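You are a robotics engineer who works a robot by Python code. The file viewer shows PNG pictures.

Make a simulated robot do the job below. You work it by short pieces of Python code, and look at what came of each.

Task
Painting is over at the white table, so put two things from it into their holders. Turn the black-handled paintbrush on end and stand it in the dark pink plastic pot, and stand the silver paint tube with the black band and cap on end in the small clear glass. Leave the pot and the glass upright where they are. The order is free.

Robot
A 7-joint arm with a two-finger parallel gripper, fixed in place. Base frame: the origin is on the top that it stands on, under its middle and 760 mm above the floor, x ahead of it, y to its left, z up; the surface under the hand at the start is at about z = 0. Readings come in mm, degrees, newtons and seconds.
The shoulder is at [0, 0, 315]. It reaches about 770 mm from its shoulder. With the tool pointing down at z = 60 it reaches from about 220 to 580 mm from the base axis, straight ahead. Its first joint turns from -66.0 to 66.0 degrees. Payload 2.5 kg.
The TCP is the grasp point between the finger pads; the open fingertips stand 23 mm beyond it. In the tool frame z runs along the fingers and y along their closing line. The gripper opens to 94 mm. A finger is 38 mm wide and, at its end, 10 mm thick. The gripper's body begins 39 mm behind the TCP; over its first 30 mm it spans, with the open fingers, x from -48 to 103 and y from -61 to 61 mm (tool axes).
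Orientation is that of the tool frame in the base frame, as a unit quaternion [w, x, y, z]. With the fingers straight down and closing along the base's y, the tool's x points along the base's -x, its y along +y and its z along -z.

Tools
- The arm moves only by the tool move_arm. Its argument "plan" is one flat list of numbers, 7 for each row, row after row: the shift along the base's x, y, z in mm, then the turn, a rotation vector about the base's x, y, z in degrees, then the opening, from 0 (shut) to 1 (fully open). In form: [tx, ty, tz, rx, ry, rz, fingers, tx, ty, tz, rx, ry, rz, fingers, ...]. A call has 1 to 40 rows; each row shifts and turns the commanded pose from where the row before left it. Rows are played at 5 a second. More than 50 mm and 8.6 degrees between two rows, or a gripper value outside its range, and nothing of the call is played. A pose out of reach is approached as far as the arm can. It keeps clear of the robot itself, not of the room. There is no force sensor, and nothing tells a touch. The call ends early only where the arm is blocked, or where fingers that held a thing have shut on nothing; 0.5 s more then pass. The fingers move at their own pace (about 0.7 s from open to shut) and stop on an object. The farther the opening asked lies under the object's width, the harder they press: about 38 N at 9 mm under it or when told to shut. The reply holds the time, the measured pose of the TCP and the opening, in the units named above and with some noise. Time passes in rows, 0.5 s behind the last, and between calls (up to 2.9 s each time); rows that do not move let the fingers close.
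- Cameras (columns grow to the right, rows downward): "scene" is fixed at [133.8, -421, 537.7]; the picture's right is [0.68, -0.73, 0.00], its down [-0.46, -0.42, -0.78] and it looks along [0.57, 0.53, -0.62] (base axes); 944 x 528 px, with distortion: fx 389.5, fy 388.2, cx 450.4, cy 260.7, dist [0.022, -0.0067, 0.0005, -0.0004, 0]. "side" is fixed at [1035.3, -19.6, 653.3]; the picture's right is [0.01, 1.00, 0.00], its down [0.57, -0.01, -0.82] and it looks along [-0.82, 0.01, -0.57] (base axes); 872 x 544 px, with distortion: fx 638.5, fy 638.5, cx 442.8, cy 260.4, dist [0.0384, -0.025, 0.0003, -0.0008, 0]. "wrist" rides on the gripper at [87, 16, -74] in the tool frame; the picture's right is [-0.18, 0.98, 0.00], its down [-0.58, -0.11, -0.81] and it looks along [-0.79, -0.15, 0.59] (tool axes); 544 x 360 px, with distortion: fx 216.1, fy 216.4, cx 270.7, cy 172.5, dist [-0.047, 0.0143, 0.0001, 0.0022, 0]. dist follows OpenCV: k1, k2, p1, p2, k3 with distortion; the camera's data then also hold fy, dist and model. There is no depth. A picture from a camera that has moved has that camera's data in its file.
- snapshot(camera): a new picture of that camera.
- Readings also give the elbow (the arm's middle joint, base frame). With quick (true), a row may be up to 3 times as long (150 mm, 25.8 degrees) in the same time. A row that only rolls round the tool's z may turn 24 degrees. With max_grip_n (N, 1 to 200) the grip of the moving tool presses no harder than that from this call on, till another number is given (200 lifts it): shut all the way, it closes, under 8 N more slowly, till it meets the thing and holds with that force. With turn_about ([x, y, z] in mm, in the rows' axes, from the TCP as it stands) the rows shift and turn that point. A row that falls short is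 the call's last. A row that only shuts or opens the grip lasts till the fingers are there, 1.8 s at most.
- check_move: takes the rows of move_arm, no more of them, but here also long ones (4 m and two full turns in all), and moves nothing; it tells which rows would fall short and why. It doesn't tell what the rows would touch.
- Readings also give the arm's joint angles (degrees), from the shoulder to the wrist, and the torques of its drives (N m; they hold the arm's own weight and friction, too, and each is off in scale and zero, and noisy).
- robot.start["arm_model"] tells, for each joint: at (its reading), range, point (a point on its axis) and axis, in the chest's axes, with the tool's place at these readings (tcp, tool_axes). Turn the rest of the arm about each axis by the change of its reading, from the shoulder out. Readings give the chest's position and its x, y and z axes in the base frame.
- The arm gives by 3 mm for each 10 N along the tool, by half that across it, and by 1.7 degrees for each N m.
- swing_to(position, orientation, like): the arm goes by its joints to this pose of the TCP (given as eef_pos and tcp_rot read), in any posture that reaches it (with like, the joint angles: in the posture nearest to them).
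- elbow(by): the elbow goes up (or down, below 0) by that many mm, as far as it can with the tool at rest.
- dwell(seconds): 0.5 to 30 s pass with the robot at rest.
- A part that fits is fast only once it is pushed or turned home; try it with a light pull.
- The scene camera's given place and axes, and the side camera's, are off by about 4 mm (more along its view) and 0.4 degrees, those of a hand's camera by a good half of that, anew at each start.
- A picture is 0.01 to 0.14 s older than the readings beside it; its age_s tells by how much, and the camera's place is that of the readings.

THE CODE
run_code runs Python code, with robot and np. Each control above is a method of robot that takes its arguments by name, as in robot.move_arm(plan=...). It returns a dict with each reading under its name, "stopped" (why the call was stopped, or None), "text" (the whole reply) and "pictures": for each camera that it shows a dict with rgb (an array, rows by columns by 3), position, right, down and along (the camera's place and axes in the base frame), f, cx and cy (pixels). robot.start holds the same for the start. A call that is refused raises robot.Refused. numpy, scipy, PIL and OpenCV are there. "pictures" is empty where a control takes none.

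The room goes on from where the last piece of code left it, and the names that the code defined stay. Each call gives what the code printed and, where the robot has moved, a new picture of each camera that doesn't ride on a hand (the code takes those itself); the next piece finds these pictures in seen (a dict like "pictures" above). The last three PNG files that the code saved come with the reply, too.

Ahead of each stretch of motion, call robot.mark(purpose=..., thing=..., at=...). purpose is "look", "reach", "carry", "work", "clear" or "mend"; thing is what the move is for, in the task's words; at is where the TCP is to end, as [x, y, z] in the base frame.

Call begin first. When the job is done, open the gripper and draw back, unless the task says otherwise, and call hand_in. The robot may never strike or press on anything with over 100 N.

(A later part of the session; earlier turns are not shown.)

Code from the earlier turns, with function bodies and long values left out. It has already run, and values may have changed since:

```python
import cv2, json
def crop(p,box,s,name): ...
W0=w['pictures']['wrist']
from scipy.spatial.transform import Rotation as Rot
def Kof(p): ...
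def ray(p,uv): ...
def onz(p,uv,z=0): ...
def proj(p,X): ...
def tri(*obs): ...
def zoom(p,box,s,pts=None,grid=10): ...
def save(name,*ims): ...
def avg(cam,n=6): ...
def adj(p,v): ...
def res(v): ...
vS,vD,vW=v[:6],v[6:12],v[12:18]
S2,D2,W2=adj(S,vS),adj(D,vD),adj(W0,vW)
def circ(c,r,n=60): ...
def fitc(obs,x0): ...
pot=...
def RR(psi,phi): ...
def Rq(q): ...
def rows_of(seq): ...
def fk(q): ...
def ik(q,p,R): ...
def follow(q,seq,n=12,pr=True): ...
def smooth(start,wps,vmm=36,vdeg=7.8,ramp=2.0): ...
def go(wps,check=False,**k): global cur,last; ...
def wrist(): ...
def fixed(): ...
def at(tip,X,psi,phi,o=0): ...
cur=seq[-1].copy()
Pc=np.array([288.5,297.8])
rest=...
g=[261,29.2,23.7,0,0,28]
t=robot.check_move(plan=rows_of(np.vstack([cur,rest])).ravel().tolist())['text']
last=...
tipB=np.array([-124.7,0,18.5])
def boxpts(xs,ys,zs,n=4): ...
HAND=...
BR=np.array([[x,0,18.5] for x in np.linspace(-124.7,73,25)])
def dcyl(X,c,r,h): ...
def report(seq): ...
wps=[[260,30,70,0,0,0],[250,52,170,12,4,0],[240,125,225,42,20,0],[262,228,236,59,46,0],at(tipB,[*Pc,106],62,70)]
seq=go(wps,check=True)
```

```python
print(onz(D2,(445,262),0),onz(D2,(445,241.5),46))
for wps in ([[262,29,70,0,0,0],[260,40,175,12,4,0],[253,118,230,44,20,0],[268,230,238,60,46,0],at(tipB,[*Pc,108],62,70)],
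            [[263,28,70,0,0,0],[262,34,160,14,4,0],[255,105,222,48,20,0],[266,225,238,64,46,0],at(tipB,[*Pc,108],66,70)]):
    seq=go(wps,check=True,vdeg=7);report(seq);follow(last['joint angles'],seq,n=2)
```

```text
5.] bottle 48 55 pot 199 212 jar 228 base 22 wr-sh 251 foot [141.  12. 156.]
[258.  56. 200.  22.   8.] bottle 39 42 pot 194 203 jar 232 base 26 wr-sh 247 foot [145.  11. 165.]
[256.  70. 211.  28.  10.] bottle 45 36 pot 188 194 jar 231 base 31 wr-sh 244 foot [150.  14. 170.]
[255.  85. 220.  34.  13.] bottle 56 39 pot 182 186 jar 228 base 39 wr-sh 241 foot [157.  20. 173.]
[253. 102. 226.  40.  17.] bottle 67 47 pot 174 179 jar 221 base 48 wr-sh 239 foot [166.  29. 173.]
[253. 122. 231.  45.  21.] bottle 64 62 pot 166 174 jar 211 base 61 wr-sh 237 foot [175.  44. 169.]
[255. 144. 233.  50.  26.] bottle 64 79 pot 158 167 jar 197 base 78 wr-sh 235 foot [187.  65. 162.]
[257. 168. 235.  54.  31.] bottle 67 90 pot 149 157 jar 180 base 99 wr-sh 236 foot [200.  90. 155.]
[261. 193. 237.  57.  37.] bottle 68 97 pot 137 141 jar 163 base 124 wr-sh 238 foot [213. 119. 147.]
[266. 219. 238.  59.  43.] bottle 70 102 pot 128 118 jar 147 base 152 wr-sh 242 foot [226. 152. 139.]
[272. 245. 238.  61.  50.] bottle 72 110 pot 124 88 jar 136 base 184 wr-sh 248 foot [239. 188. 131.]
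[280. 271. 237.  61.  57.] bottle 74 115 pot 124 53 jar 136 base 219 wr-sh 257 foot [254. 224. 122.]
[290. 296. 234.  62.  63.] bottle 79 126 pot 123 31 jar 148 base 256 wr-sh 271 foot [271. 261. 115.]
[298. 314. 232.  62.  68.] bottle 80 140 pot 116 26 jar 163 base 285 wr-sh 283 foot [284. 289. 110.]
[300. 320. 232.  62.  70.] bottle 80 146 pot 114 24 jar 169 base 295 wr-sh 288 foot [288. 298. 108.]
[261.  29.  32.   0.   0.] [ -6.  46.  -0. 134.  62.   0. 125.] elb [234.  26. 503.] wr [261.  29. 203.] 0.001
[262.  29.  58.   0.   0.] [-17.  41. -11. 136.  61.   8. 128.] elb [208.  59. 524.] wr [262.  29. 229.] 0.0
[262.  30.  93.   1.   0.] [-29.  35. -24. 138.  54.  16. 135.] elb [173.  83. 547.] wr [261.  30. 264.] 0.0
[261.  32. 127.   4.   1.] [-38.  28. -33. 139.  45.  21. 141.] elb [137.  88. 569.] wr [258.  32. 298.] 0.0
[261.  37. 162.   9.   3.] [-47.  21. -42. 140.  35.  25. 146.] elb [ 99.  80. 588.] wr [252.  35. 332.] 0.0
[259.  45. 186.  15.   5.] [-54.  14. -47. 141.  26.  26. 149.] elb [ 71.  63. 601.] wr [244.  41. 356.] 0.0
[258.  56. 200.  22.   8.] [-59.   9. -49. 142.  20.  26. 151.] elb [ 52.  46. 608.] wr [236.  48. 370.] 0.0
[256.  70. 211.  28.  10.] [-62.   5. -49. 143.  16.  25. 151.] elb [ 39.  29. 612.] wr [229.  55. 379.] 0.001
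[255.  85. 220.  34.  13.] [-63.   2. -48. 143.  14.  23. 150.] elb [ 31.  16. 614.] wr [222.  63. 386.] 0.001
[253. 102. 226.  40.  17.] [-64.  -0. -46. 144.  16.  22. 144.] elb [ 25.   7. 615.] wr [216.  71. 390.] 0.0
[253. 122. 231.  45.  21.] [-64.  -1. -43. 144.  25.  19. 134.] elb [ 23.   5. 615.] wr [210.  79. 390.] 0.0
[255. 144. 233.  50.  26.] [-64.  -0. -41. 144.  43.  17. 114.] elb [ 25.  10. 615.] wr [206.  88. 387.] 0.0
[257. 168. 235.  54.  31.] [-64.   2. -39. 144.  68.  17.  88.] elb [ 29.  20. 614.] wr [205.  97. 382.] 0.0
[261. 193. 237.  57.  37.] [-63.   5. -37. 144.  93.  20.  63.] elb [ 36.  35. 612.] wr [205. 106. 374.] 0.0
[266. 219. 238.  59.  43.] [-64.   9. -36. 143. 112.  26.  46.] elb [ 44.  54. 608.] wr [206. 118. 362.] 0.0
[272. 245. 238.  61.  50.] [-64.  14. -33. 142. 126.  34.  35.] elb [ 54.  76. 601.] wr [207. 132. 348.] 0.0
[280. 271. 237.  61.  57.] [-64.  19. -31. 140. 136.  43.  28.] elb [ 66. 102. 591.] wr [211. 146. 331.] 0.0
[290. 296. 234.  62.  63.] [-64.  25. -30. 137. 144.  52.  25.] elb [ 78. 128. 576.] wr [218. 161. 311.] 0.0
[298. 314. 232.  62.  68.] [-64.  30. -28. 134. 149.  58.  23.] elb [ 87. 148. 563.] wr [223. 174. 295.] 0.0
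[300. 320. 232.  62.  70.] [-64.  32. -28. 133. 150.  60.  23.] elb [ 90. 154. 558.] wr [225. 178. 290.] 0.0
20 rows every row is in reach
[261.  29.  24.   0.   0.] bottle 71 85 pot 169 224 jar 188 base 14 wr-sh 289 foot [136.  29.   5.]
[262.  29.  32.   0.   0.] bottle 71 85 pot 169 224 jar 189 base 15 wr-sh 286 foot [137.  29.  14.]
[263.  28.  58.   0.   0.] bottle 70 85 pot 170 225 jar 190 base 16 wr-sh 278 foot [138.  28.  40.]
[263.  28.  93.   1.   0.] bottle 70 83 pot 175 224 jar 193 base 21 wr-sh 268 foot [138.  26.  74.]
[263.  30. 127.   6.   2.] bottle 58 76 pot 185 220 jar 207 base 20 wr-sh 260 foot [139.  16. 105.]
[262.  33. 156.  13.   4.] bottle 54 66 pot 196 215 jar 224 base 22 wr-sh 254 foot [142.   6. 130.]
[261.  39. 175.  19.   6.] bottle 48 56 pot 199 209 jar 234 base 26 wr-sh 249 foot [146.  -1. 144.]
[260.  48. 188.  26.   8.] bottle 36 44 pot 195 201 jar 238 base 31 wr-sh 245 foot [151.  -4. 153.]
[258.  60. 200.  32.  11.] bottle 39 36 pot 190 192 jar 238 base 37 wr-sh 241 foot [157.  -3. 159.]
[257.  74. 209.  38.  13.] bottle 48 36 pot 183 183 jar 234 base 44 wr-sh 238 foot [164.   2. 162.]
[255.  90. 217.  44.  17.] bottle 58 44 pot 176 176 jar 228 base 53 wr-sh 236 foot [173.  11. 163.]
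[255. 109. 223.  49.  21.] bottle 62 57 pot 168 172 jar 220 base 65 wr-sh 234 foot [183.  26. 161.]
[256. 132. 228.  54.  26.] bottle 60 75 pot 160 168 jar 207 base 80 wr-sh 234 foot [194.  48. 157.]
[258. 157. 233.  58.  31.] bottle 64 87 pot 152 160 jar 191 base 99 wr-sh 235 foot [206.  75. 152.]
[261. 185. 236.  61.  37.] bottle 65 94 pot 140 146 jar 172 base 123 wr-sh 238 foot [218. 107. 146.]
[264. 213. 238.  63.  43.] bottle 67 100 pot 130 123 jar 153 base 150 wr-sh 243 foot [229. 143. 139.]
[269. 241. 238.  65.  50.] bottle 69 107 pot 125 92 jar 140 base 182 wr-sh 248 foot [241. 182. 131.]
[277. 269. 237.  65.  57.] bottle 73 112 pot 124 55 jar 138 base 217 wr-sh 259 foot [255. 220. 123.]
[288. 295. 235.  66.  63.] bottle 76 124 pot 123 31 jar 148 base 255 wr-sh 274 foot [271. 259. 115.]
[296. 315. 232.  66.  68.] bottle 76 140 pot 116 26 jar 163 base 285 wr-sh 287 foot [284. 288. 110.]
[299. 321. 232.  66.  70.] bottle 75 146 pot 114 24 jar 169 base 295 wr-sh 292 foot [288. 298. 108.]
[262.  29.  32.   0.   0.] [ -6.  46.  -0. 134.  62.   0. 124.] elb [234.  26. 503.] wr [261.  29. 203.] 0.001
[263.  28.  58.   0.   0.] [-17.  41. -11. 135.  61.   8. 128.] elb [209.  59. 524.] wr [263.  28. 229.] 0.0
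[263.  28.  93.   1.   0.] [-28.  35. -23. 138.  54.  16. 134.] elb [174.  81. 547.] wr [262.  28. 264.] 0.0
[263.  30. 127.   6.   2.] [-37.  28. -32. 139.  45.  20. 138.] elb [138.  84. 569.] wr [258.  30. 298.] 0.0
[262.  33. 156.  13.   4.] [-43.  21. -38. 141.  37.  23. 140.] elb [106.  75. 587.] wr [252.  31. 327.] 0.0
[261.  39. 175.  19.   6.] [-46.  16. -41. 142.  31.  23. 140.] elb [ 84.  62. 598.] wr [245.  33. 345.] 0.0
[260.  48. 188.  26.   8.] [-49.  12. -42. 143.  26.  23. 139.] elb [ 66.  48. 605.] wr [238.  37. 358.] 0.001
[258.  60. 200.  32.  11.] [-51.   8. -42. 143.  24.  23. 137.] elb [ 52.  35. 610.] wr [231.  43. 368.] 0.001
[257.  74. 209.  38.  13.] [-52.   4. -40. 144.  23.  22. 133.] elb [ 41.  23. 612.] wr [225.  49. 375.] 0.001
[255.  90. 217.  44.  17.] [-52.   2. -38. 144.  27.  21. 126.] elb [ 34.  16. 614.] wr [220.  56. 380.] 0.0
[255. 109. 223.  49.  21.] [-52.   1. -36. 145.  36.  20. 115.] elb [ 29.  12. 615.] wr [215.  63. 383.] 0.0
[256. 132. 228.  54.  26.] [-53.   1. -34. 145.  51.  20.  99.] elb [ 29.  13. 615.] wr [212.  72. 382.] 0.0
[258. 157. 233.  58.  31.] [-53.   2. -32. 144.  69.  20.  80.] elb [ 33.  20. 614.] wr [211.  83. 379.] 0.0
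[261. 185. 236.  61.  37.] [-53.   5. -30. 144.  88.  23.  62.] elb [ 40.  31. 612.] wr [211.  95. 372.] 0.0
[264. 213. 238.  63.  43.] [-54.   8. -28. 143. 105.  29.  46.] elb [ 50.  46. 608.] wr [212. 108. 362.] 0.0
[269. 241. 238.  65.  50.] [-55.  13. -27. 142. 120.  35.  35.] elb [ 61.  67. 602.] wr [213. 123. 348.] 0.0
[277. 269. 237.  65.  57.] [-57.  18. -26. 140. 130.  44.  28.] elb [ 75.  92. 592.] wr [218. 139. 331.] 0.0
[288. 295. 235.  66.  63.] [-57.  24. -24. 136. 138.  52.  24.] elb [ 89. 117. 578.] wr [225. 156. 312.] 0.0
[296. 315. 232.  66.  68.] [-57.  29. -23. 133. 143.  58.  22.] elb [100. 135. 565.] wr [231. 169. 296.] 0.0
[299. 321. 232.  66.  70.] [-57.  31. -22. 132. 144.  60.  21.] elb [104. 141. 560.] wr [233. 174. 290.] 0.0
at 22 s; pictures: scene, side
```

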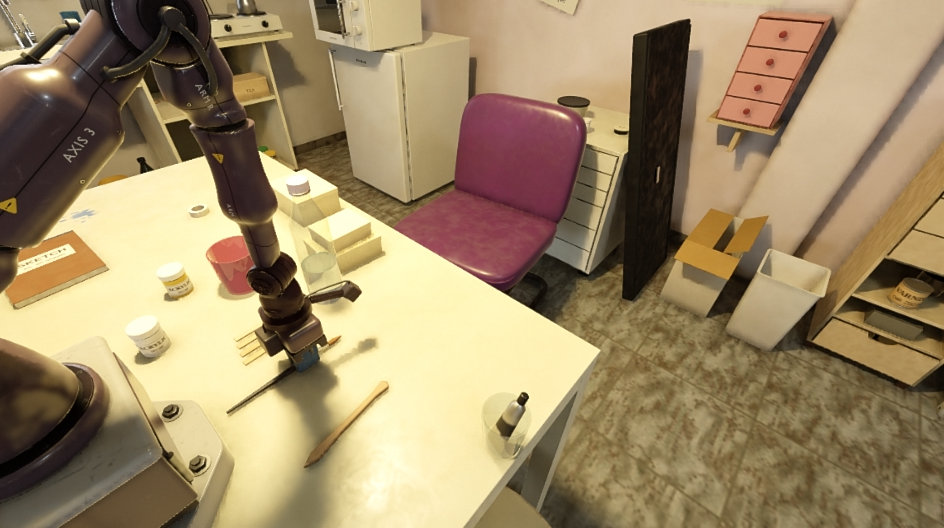

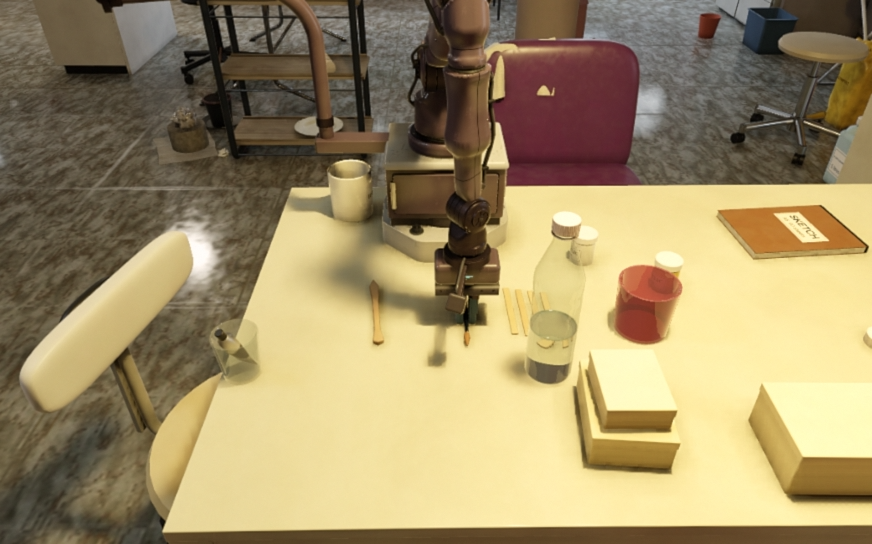

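```python
robot.mark(purpose='carry',thing='black-handled paintbrush',at=[float(round(x)) for x in at(tipB,[*Pc,4],66,67)[:3]])
go(wps,vdeg=7,vmm=32)
p=np.array(last['eef_pos']);R=Rq(last['tcp_rot']);print(p+R@tipB)
pts=np.vstack([p+BR@R.T,circ(pot[0][:3],pot[0][3])])
W4=wrist();S3,D3=fixed();save('w.png',zoom(W4,(170,40,380,220),5,pts,grid=20));save('a.png',zoom(S3,(150,120,300,300),5,pts),zoom(D3,(600,130,760,350),4,pts))
```

```text
20 rows every row is in reach
stopped in row 8: the held thing left the tool; the commanded pose is now the measured one clock: 23.3
eef_pos: [259.6, 49.0, 188.9]
tcp_rot: [-0.018, 0.972, 0.226, 0.068]
opening: 0.0
joint angles: [-49.1, 11.3, -42.3, 142.4, 26.2, 23.8, 138.3]
joint torques: [0.68, -3.73, -0.49, -3.54, 0.12, 0.04, -0.03]
elbow: [65.4, 46.6, 607.8]
joints allow a turn about the tool's z of: [40.0, -360.0]
chest position: [0.3, -0.0, 314.4]
chest axes: [[1.0, 0.0, 0.0], [0.0, 1.0, 0.0], [0.0, 0.0, 1.0]]
stopped in row 8: the held thing left the tool; the commanded pose is now the measured one
[151.07354777  -4.22195986 153.09815429]
at 23 s; pictures: scene, side, w.png, a.png
```

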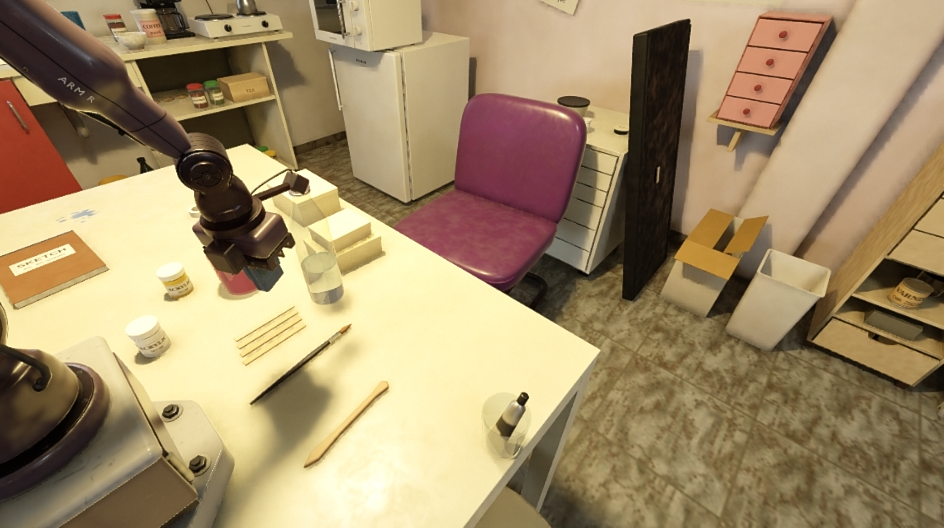

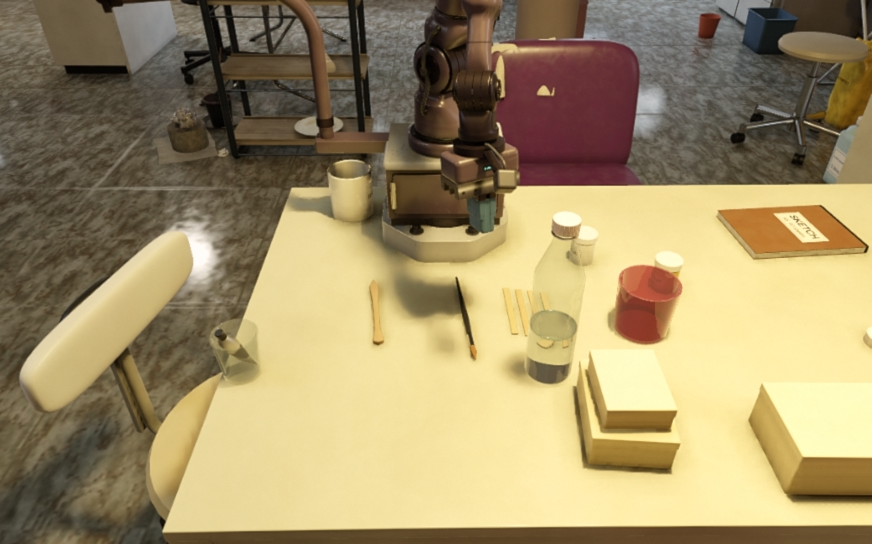

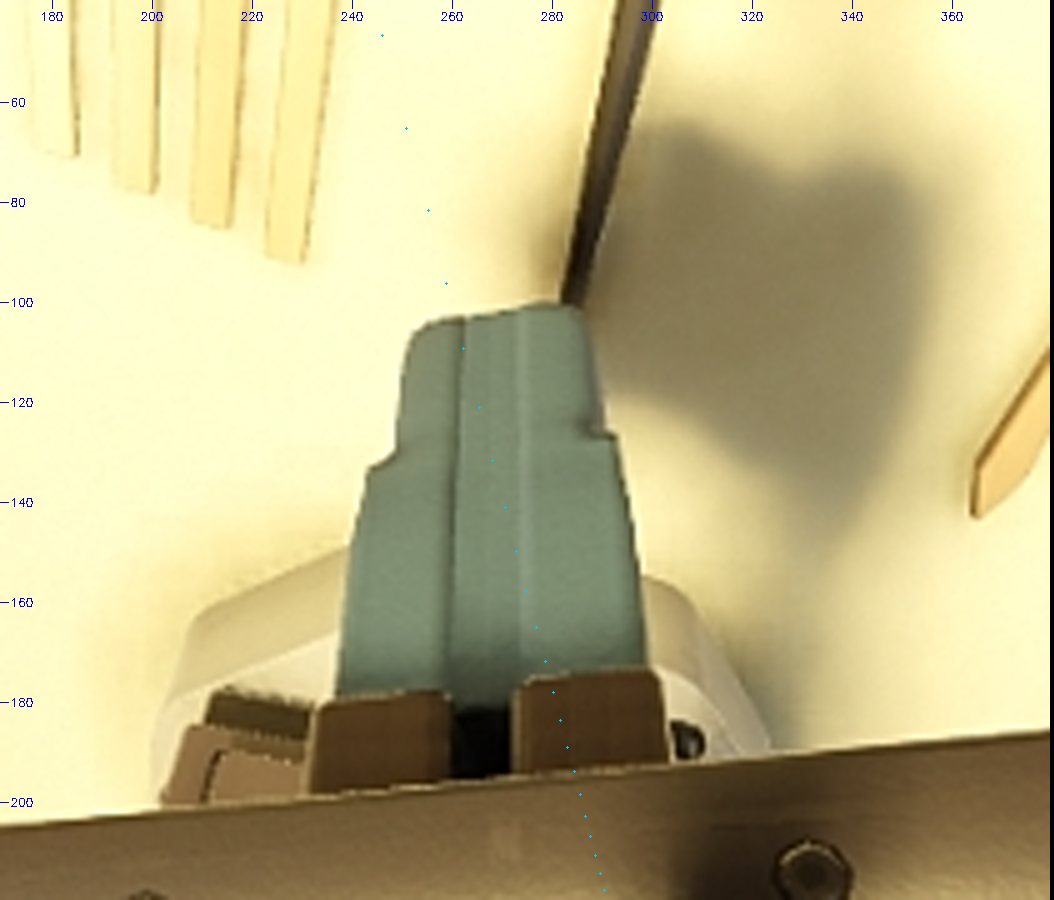

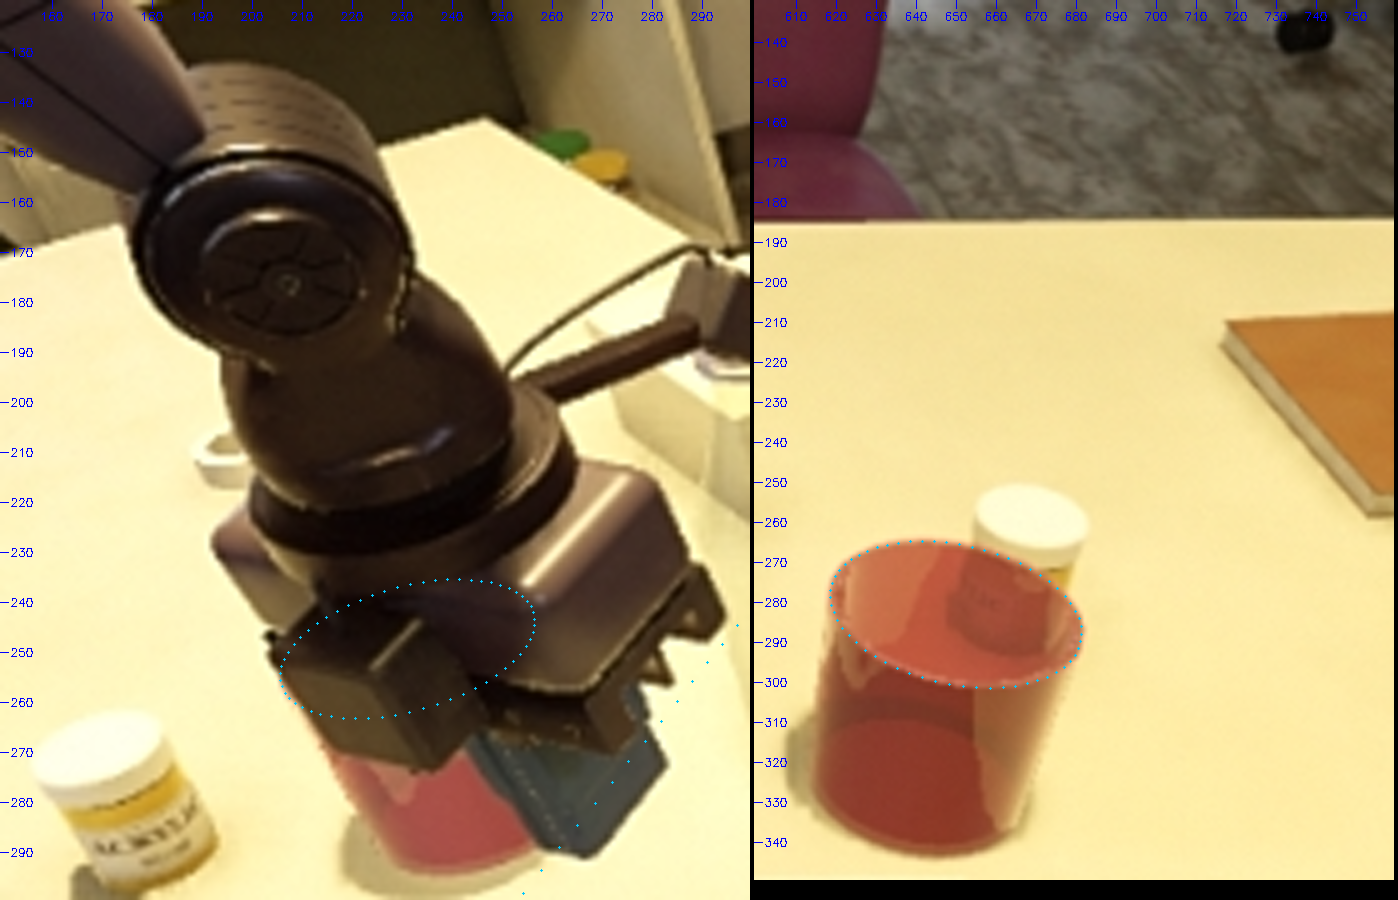

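```python
Wn=W4;Sn,Dn=S3,D3
print('scene pred',proj(S2,[(242.3,13.5,0),(280.3,13.5,0),(242.3,13.5,3)]),'side pred',proj(D2,[(280.3,37,0),(280.3,37,3)]))
Rs=Rq([0,0,1,0]);ps=np.array([399.4,-41.5,335.5])
def wcam(p,q,v):
    b=adj(W0,v);M=Rq(q)@Rs.T;c=dict(b);c['position']=np.array(p)+M@(b['position']-ps)
    for k in('right','down','along'):c[k]=M@b[k]
    return c
PA=([264.0,29.2,62.8],[-0.001,1,0,0]);PB=([261.3,27.6,23.0],[-0.001,1,-0.001,0]);PC=(last['eef_pos'],last['tcp_rot']);P1=([550.5,-167.3,79.5],[0.001,0.958,0.285,-0.004])
a,b,c=[wcam(*P_,vW) for P_ in(PA,PB,PC)]
print(tri((a,(183.5,163)),(b,(194.5,195.5)),(c,(230.3,92.5))),tri((a,(270.5,74)),(b,(268.5,111))),tri((a,(261.5,30)),(b,(257,63))))
print('tip',tri((Sn,(351.5,324)),(Dn,(475.5,359))),'end',tri((Sn,(250.5,403.5)),(Dn,(456.5,277.5))))
save('a.png',zoom(Sn,(235,310,365,415),7),zoom(Dn,(440,265,495,370),7))
save('w.png',zoom(Wn,(0,0,544,360),3,grid=20))
save('b.png',zoom(Dn,(430,130,530,245),8),zoom(Sn,(220,220,310,300),8))
```

```text
scene pred [[299.35294401 375.00031537]
 [320.07371578 360.52960098]
 [298.90359812 373.88882343]] side pred [[469.90129138 323.31977395]
 [469.95231796 321.84711363]]
(array([214.6, 101.5,  19.9]), [16.2, 7.8, 15.3]) (array([280.5,  27.5,   7.3]), [0.7, 0.7]) (array([306.6,  27.5,   8.8]), [0.9, 0.9])
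tip (array([362.5,  40.1,   2.8]), [0.9, 0.9]) end (array([166.4,  19.8,   3.3]), [0.2, 0.2])
at 23 s; pictures: a.png, w.png, b.png
```

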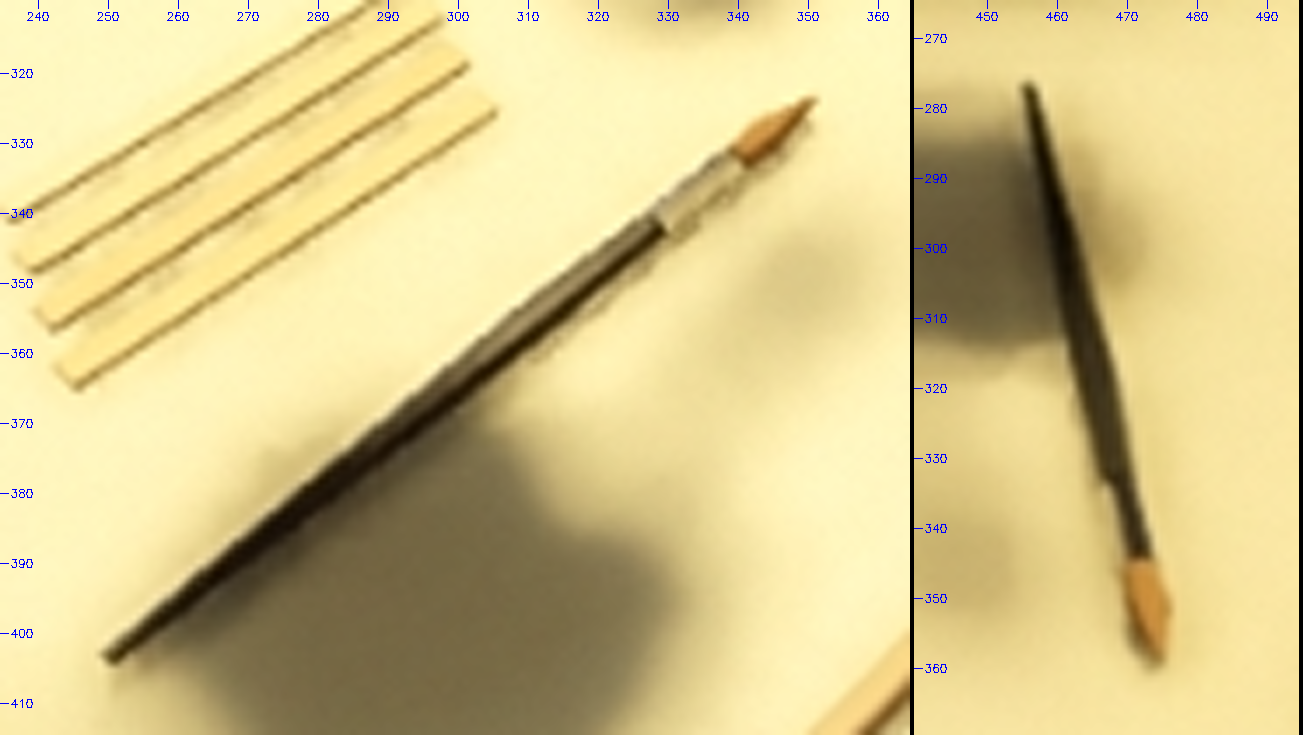

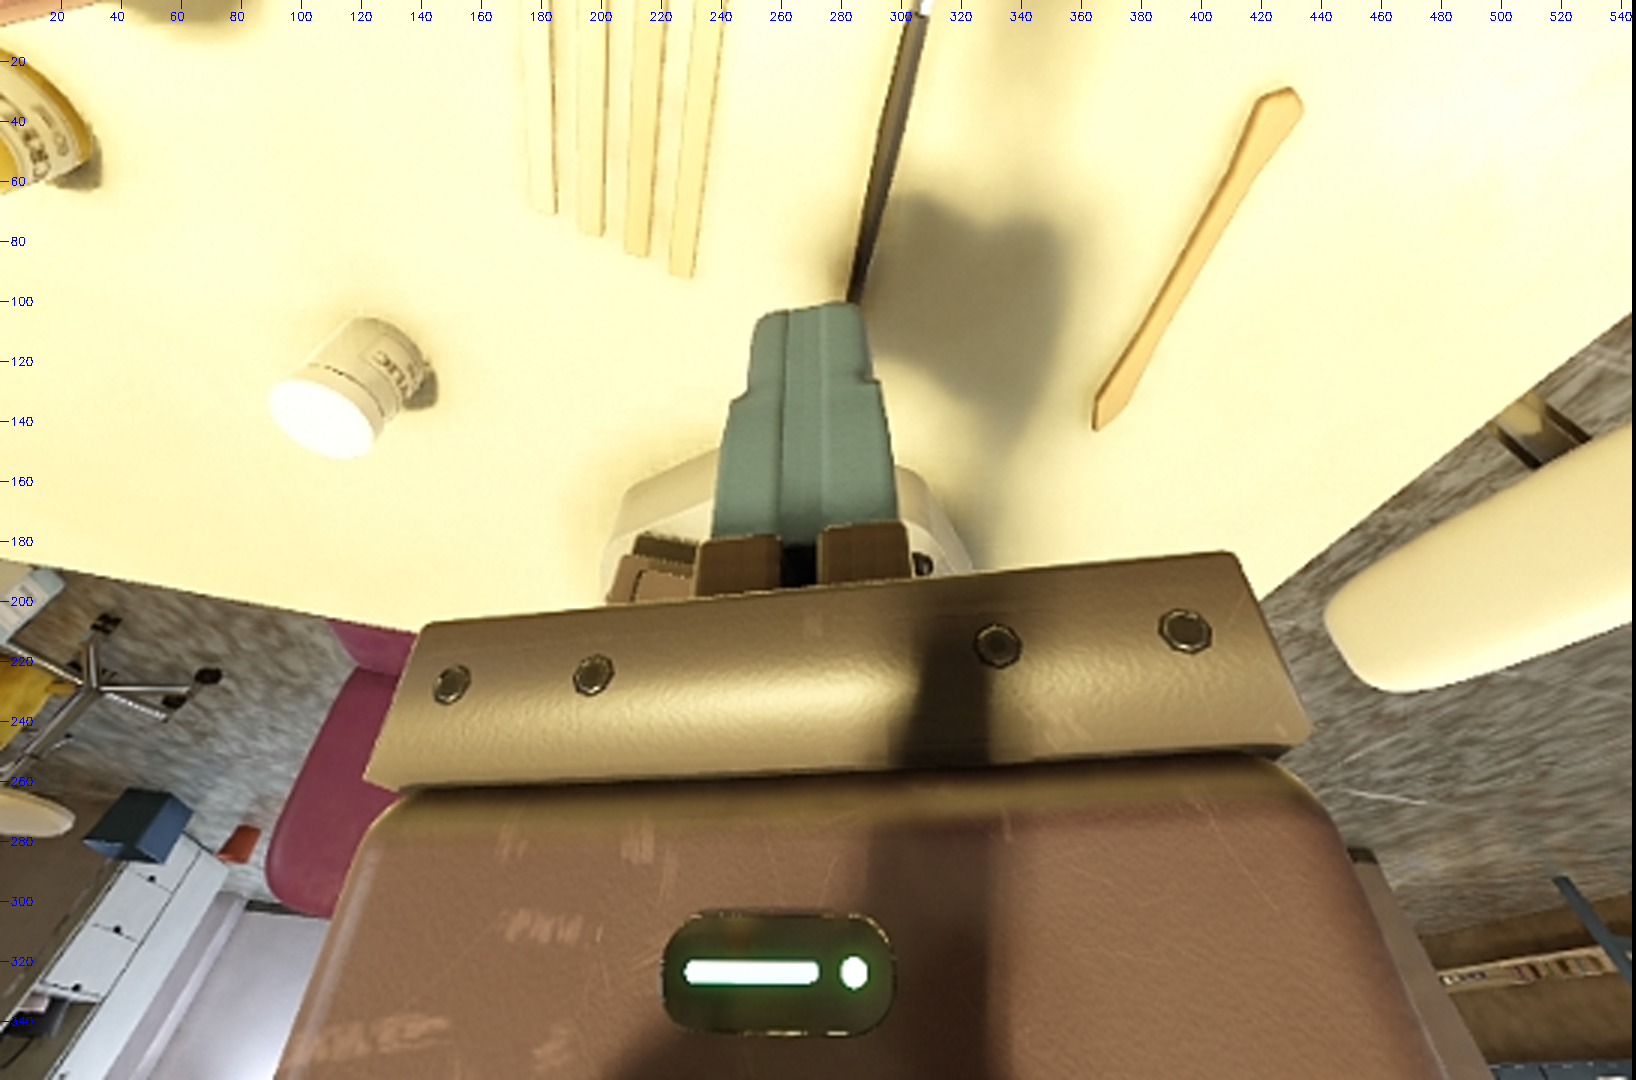

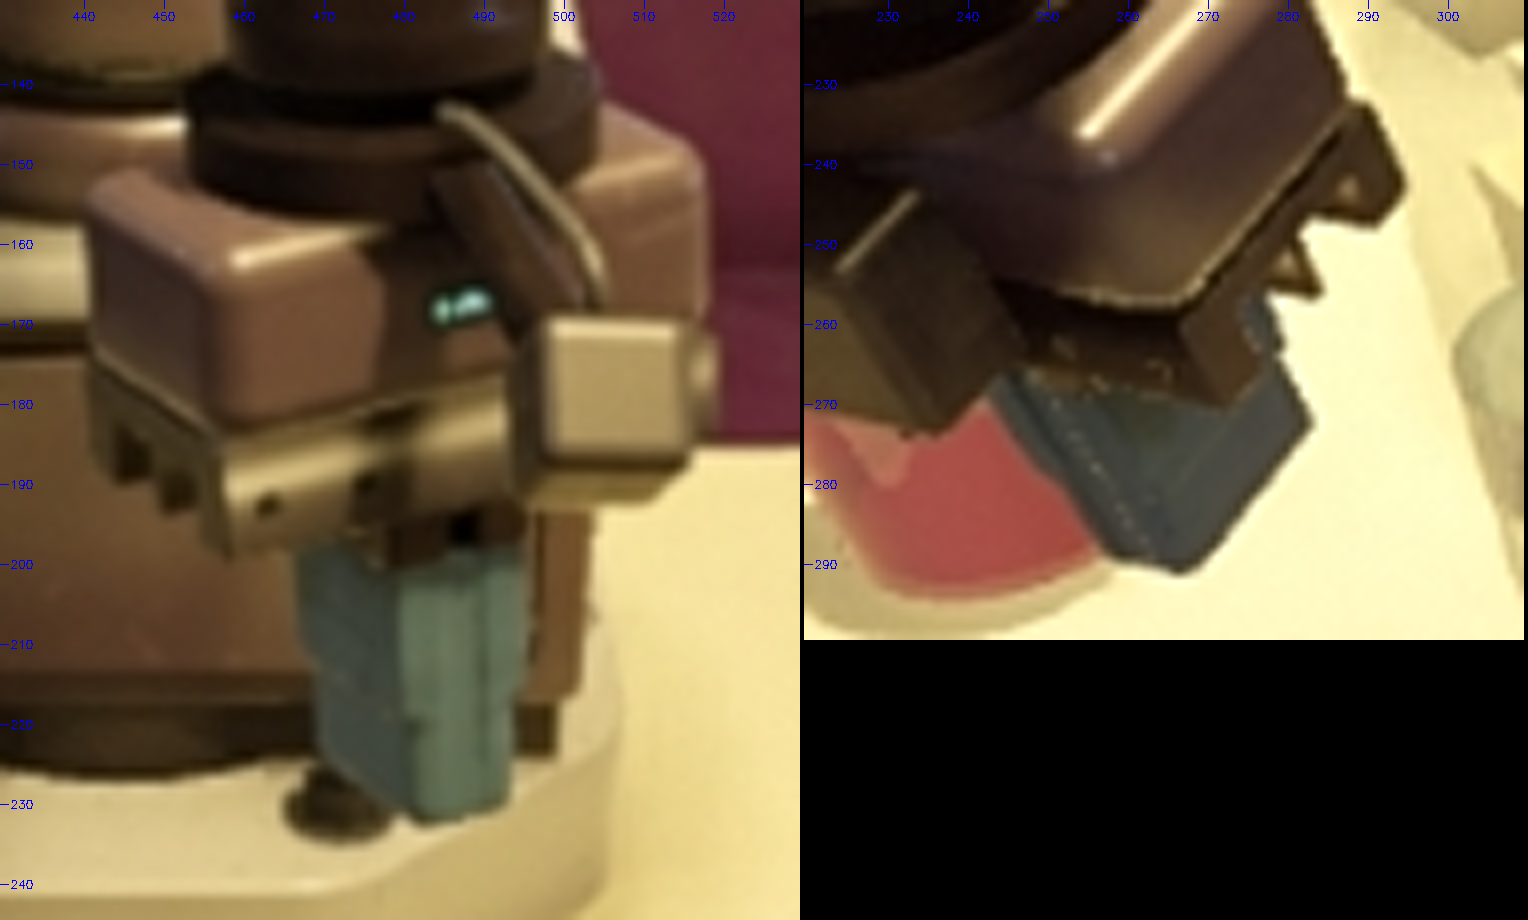

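```python
E=tri((Sn,(250,403.7)),(Dn,(455.9,276.8)))[0];T=tri((Sn,(351,323.7)),(Dn,(474.5,359)))[0];print(E,T)
ub=(T-E)[:2];ub/=np.linalg.norm(ub);psi=float(np.degrees(np.arctan2(ub[1],ub[0])));gp=E[:2]+109*ub;print(psi,gp)
rs=[robot.snapshot(camera='wrist') for i in range(4)]
pm=np.mean([r.get('eef_pos',last['eef_pos']) for r in rs],0);Rm=Rq(np.mean([r.get('tcp_rot',last['tcp_rot']) for r in rs],0))
cur=np.array([*pm,np.degrees(np.arctan2(Rm[1,0],Rm[0,0])),np.degrees(np.arcsin(Rm[2,0])),0]);print(cur)
seq=smooth(cur,[[266,36,135,11,2,24],[*gp,55,psi,0,32]],vmm=30);report(seq)
rows=rows_of(seq);rows[0,3:6]=np.degrees(Rot.from_matrix(RR(*seq[1,3:5])@Rm.T).as_rotvec())
t=robot.check_move(plan=rows.ravel().tolist())['text'];print(t)
if 'every row' in t:
    robot.mark(purpose='mend',thing='black-handled paintbrush',at=[float(gp[0]),float(gp[1]),22])
    last=robot.move_arm(plan=rows.ravel().tolist());cur=seq[-1].copy();print(last['stopped'],last['text'])
    W5=wrist();S5,D5=fixed()
    pts=np.array([[*(E[:2]+s*ub),4.5] for s in range(0,200,10)])
    save('w.png',zoom(W5,(170,0,380,220),5,pts,grid=20))
    # unroll the brush onto its own plane
    nb=np.array([-ub[1],ub[0]]);ss=np.arange(-5,200,.2);tt=np.arange(-12,12,.05)
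    Gd=np.array([[*(E[:2]+s*ub+t_*nb),4.5] for t_ in tt for s in ss]);uv=proj(W5,Gd).reshape(len(tt),len(ss),2).astype(np.float32)
    im=cv2.remap(W5['rgb'],uv[...,0],uv[...,1],cv2.INTER_CUBIC)
    for s in range(0,200,10): cv2.putText(im,str(s),(int((s+5)*5)-8,25),0,.45,(0,0,255),1);cv2.line(im,(int((s+5)*5),0),(int((s+5)*5),10),(0,0,255))
    save('a.png',im)
```

```text
[165.8  18.9   4.5] [362.3  39.5   3.5]
5.984719725017606 [274.20592131  30.26469201]
[259.6         49.         188.9         26.16124595   8.06027057   0.        ]
[260.  49. 189.  26.   8.] bottle 35 43 pot 195 199 jar 238 base 31 wr-sh 245 foot [151.  -4. 153.]
[260.  48. 184.  24.   7.] bottle 35 45 pot 194 200 jar 236 base 30 wr-sh 246 foot [150.  -3. 150.]
[262.  43. 170.  19.   5.] bottle 43 52 pot 194 204 jar 229 base 26 wr-sh 252 foot [146.   3. 140.]
[265.  37. 143.  12.   2.] bottle 44 62 pot 186 210 jar 217 base 24 wr-sh 260 foot [144.  11. 119.]
[268.  34. 114.   9.   1.] bottle 50 68 pot 175 213 jar 208 base 26 wr-sh 269 foot [145.  14.  93.]
[271.  31.  85.   7.   0.] bottle 56 71 pot 168 218 jar 203 base 29 wr-sh 279 foot [148.  17.  65.]
[273.  30.  62.   6.   0.] bottle 59 72 pot 166 219 jar 202 base 25 wr-sh 287 foot [149.  17.  44.]
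[274.  30.  55.   6.  -0.] bottle 59 72 pot 165 220 jar 202 base 26 wr-sh 290 foot [150.  17.  36.]
every row is in reach
None clock: 25.1
eef_pos: [271.1, 31.3, 56.7]
tcp_rot: [0.002, 0.999, 0.053, -0.001]
opening: 31.1
joint angles: [-20.5, 42.0, -14.4, 133.3, 59.1, 11.0, 125.0]
joint torques: [0.43, -8.1, -0.74, -1.37, 0.05, 0.02, -0.03]
elbow: [207.7, 70.9, 520.3]
joints allow a turn about the tool's z of: [60.0, -360.0]
chest position: [0.3, -0.0, 314.4]
chest axes: [[1.0, 0.0, 0.0], [0.0, 1.0, 0.0], [0.0, 0.0, 1.0]]
at 25 s; pictures: scene, side, w.png, a.png
```

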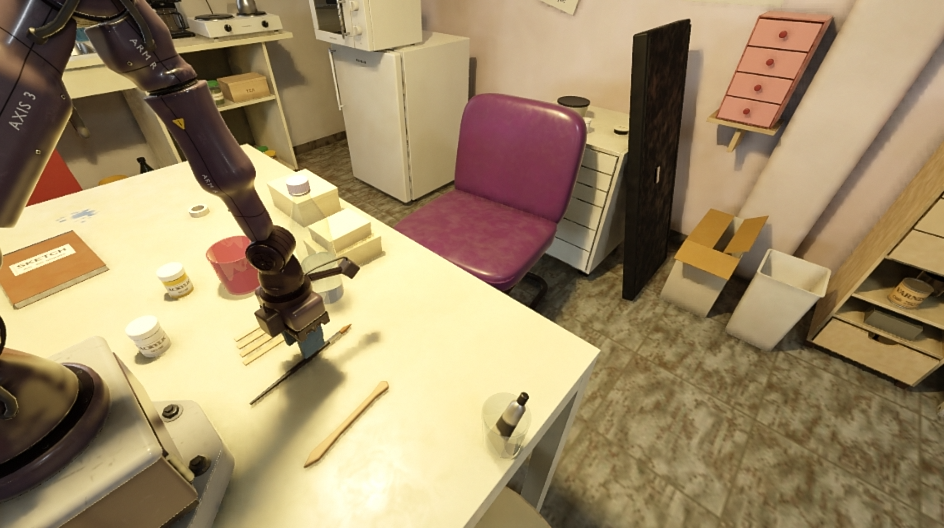

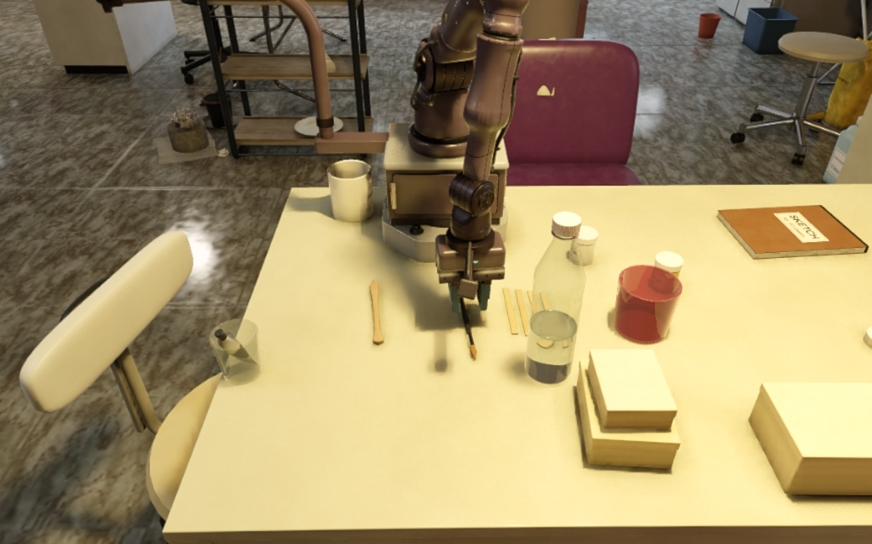

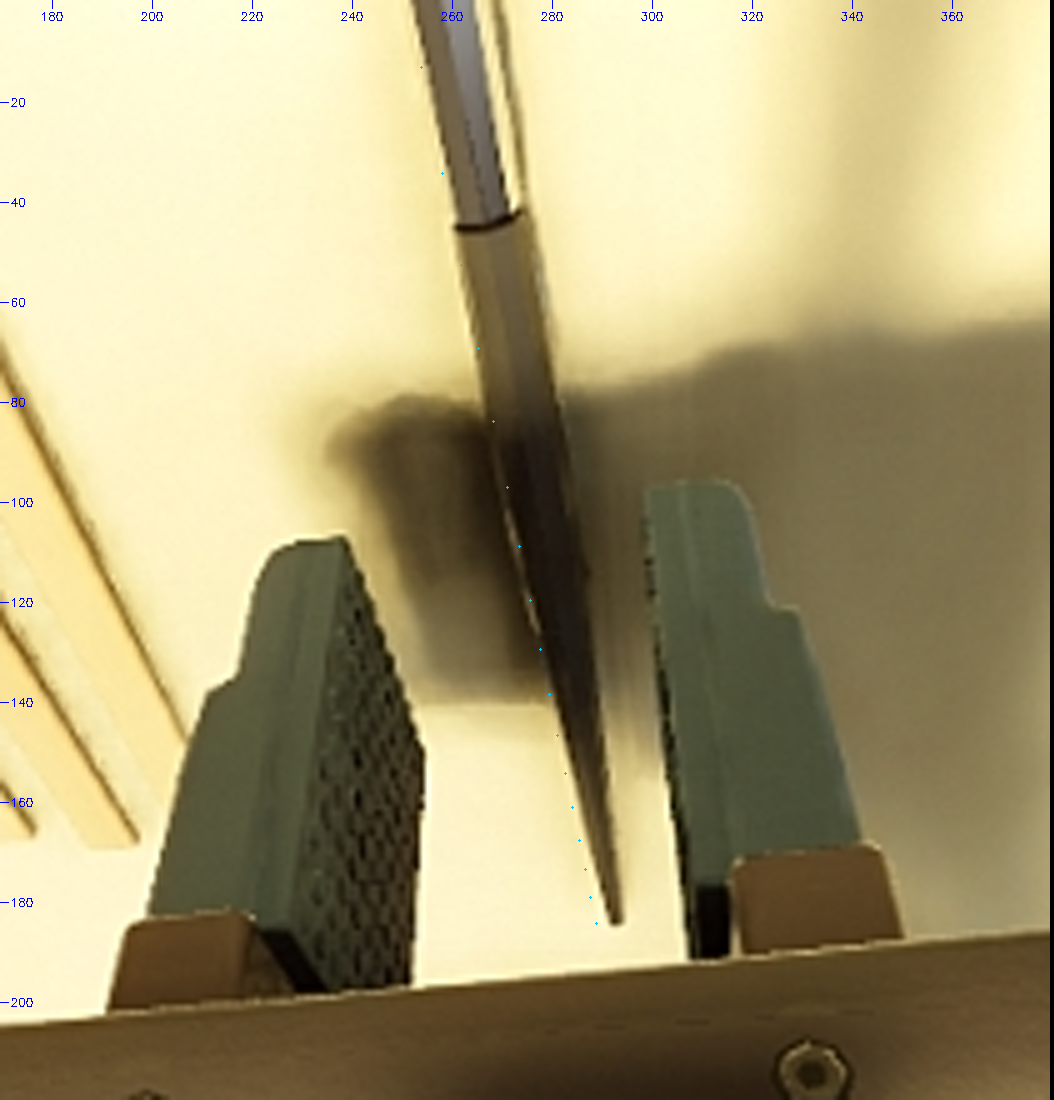

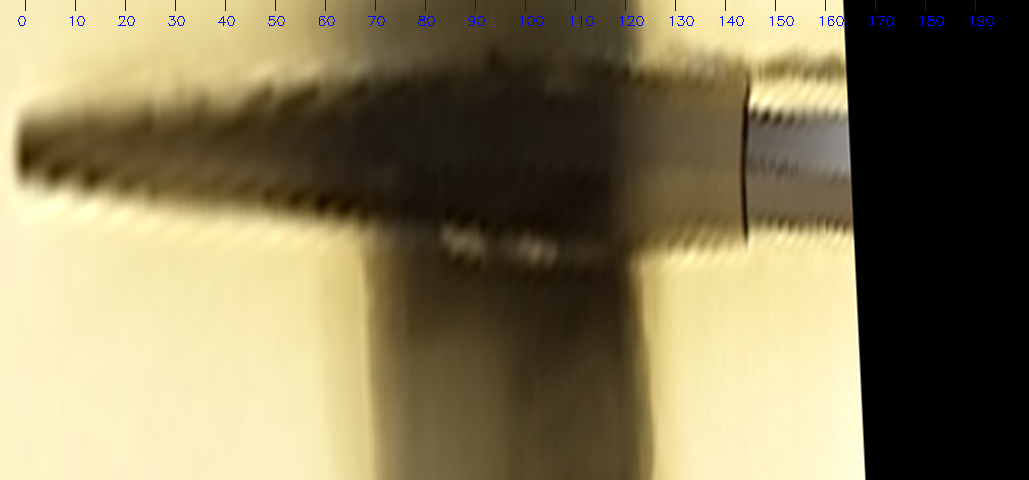

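```python
gp2=E[:2]+111*ub
go([[gp2[0]+4,gp2[1]-0.3,21.4,psi,0,24]],vmm=14)
W6=wrist();S6,D6=fixed()
save('w.png',zoom(W6,(190,50,360,210),6,grid=20));save('a.png',zoom(S6,(240,300,365,415),6),zoom(D6,(430,270,510,370),7))
```

```text
5 rows every row is in reach
None clock: 26.4
eef_pos: [279.4, 27.4, 23.7]
tcp_rot: [0.002, 0.999, 0.053, -0.001]
opening: 25.0
joint angles: [-11.8, 48.8, -5.9, 129.2, 62.3, 4.8, 119.6]
joint torques: [-0.09, -8.06, -0.57, -2.04, -0.01, -0.04, 0.08]
elbow: [240.8, 49.0, 493.0]
joints allow a turn about the tool's z of: [70.0, -360.0]
chest position: [0.3, -0.0, 314.4]
chest axes: [[1.0, 0.0, 0.0], [0.0, 1.0, 0.0], [0.0, 0.0, 1.0]]
at 26 s; pictures: scene, side, w.png, a.png
```

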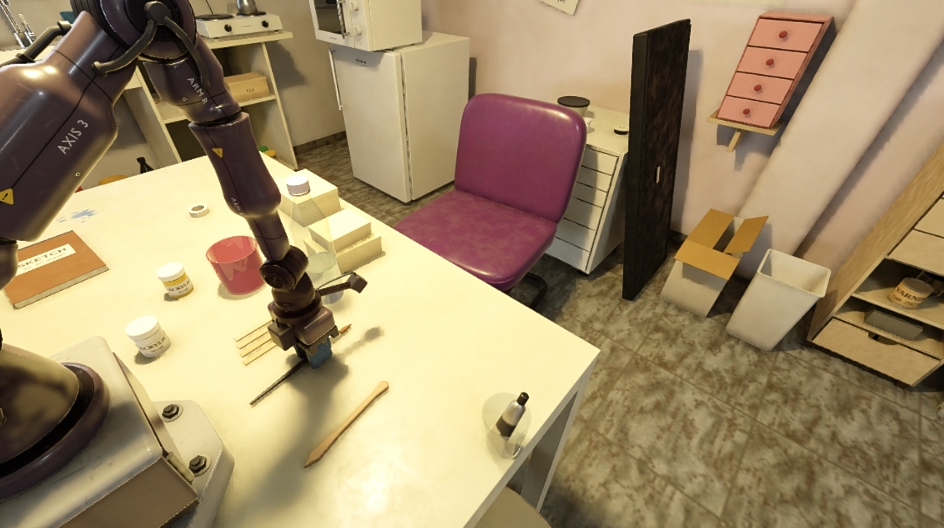

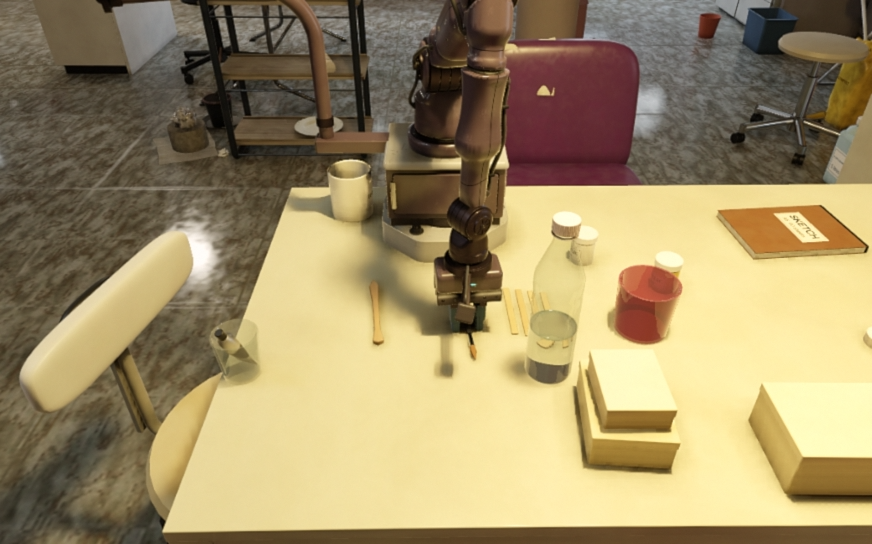

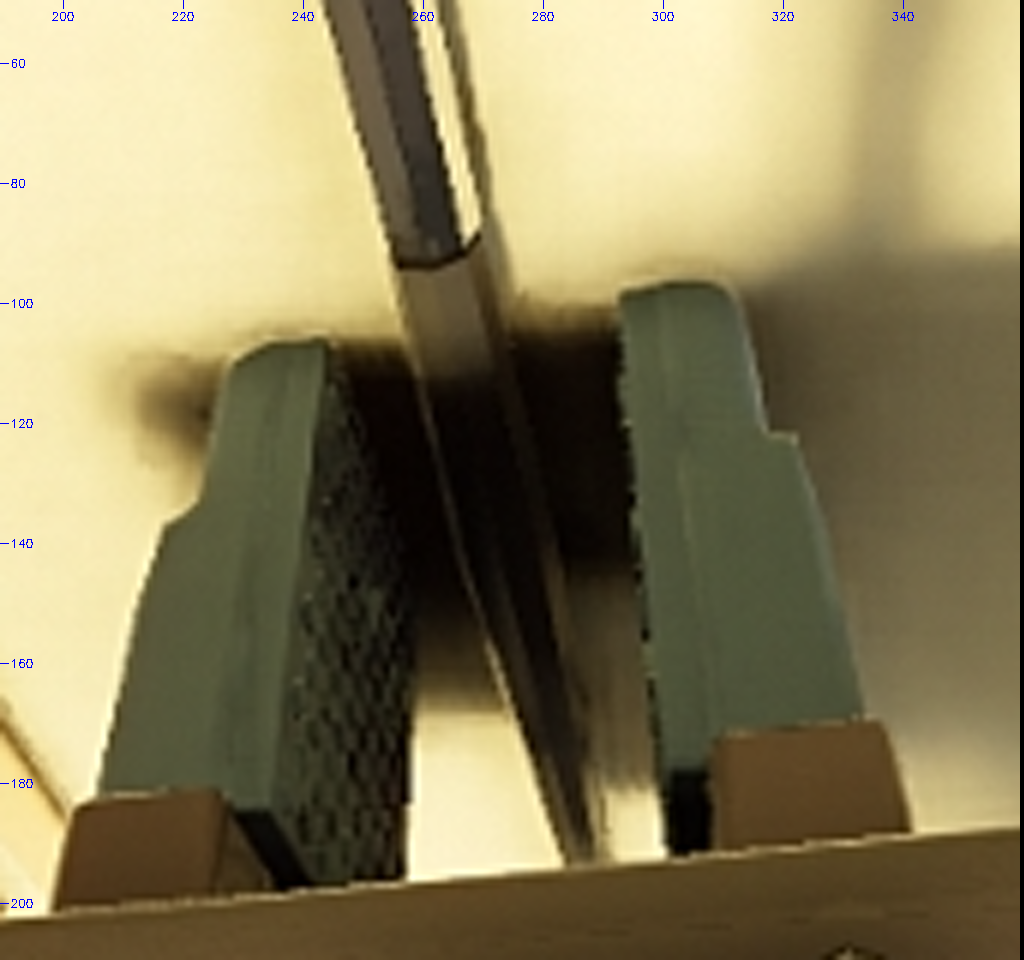

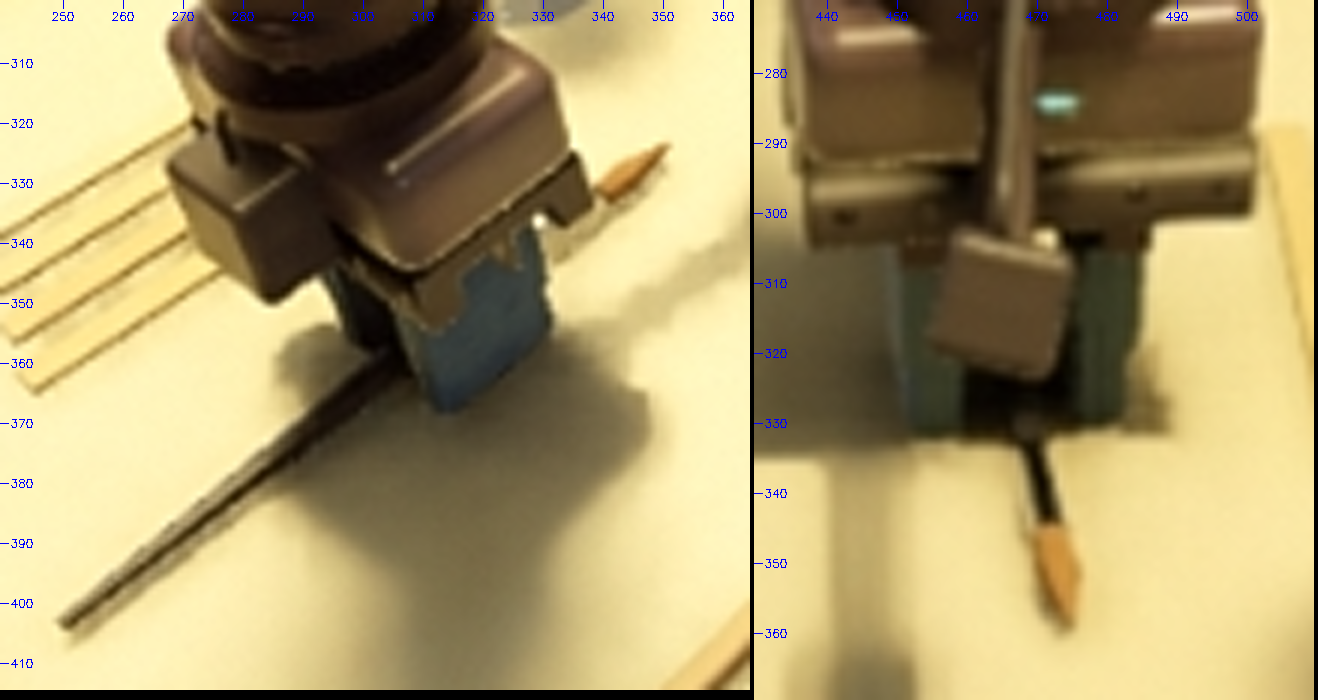

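```python
d=np.array([-1,1,-2.0])
last=robot.move_arm(plan=[*d.tolist(),0,0,0,24/94]);cur[:3]+=d;print(last['stopped'],last['text'])
W7=wrist();save('w.png',zoom(W6,(210,70,330,150),6,grid=20),zoom(W7,(210,70,330,150),6,grid=20))
```

```text
None clock: 26.9
eef_pos: [279.9, 27.7, 23.7]
tcp_rot: [0.002, 0.999, 0.052, 0.001]
opening: 24.5
joint angles: [-11.4, 48.8, -5.5, 129.2, 62.4, 4.4, 119.5]
joint torques: [-0.69, -4.21, 1.0, -0.32, 0.1, 0.84, 0.03]
elbow: [238.0, 44.6, 492.9]
joints allow a turn about the tool's z of: [70.0, -360.0]
chest position: [0.3, -0.0, 314.4]
chest axes: [[1.0, 0.0, 0.0001], [0.0, 1.0, 0.0], [-0.0001, 0.0, 1.0]]
at 27 s; pictures: scene, side, w.png
```

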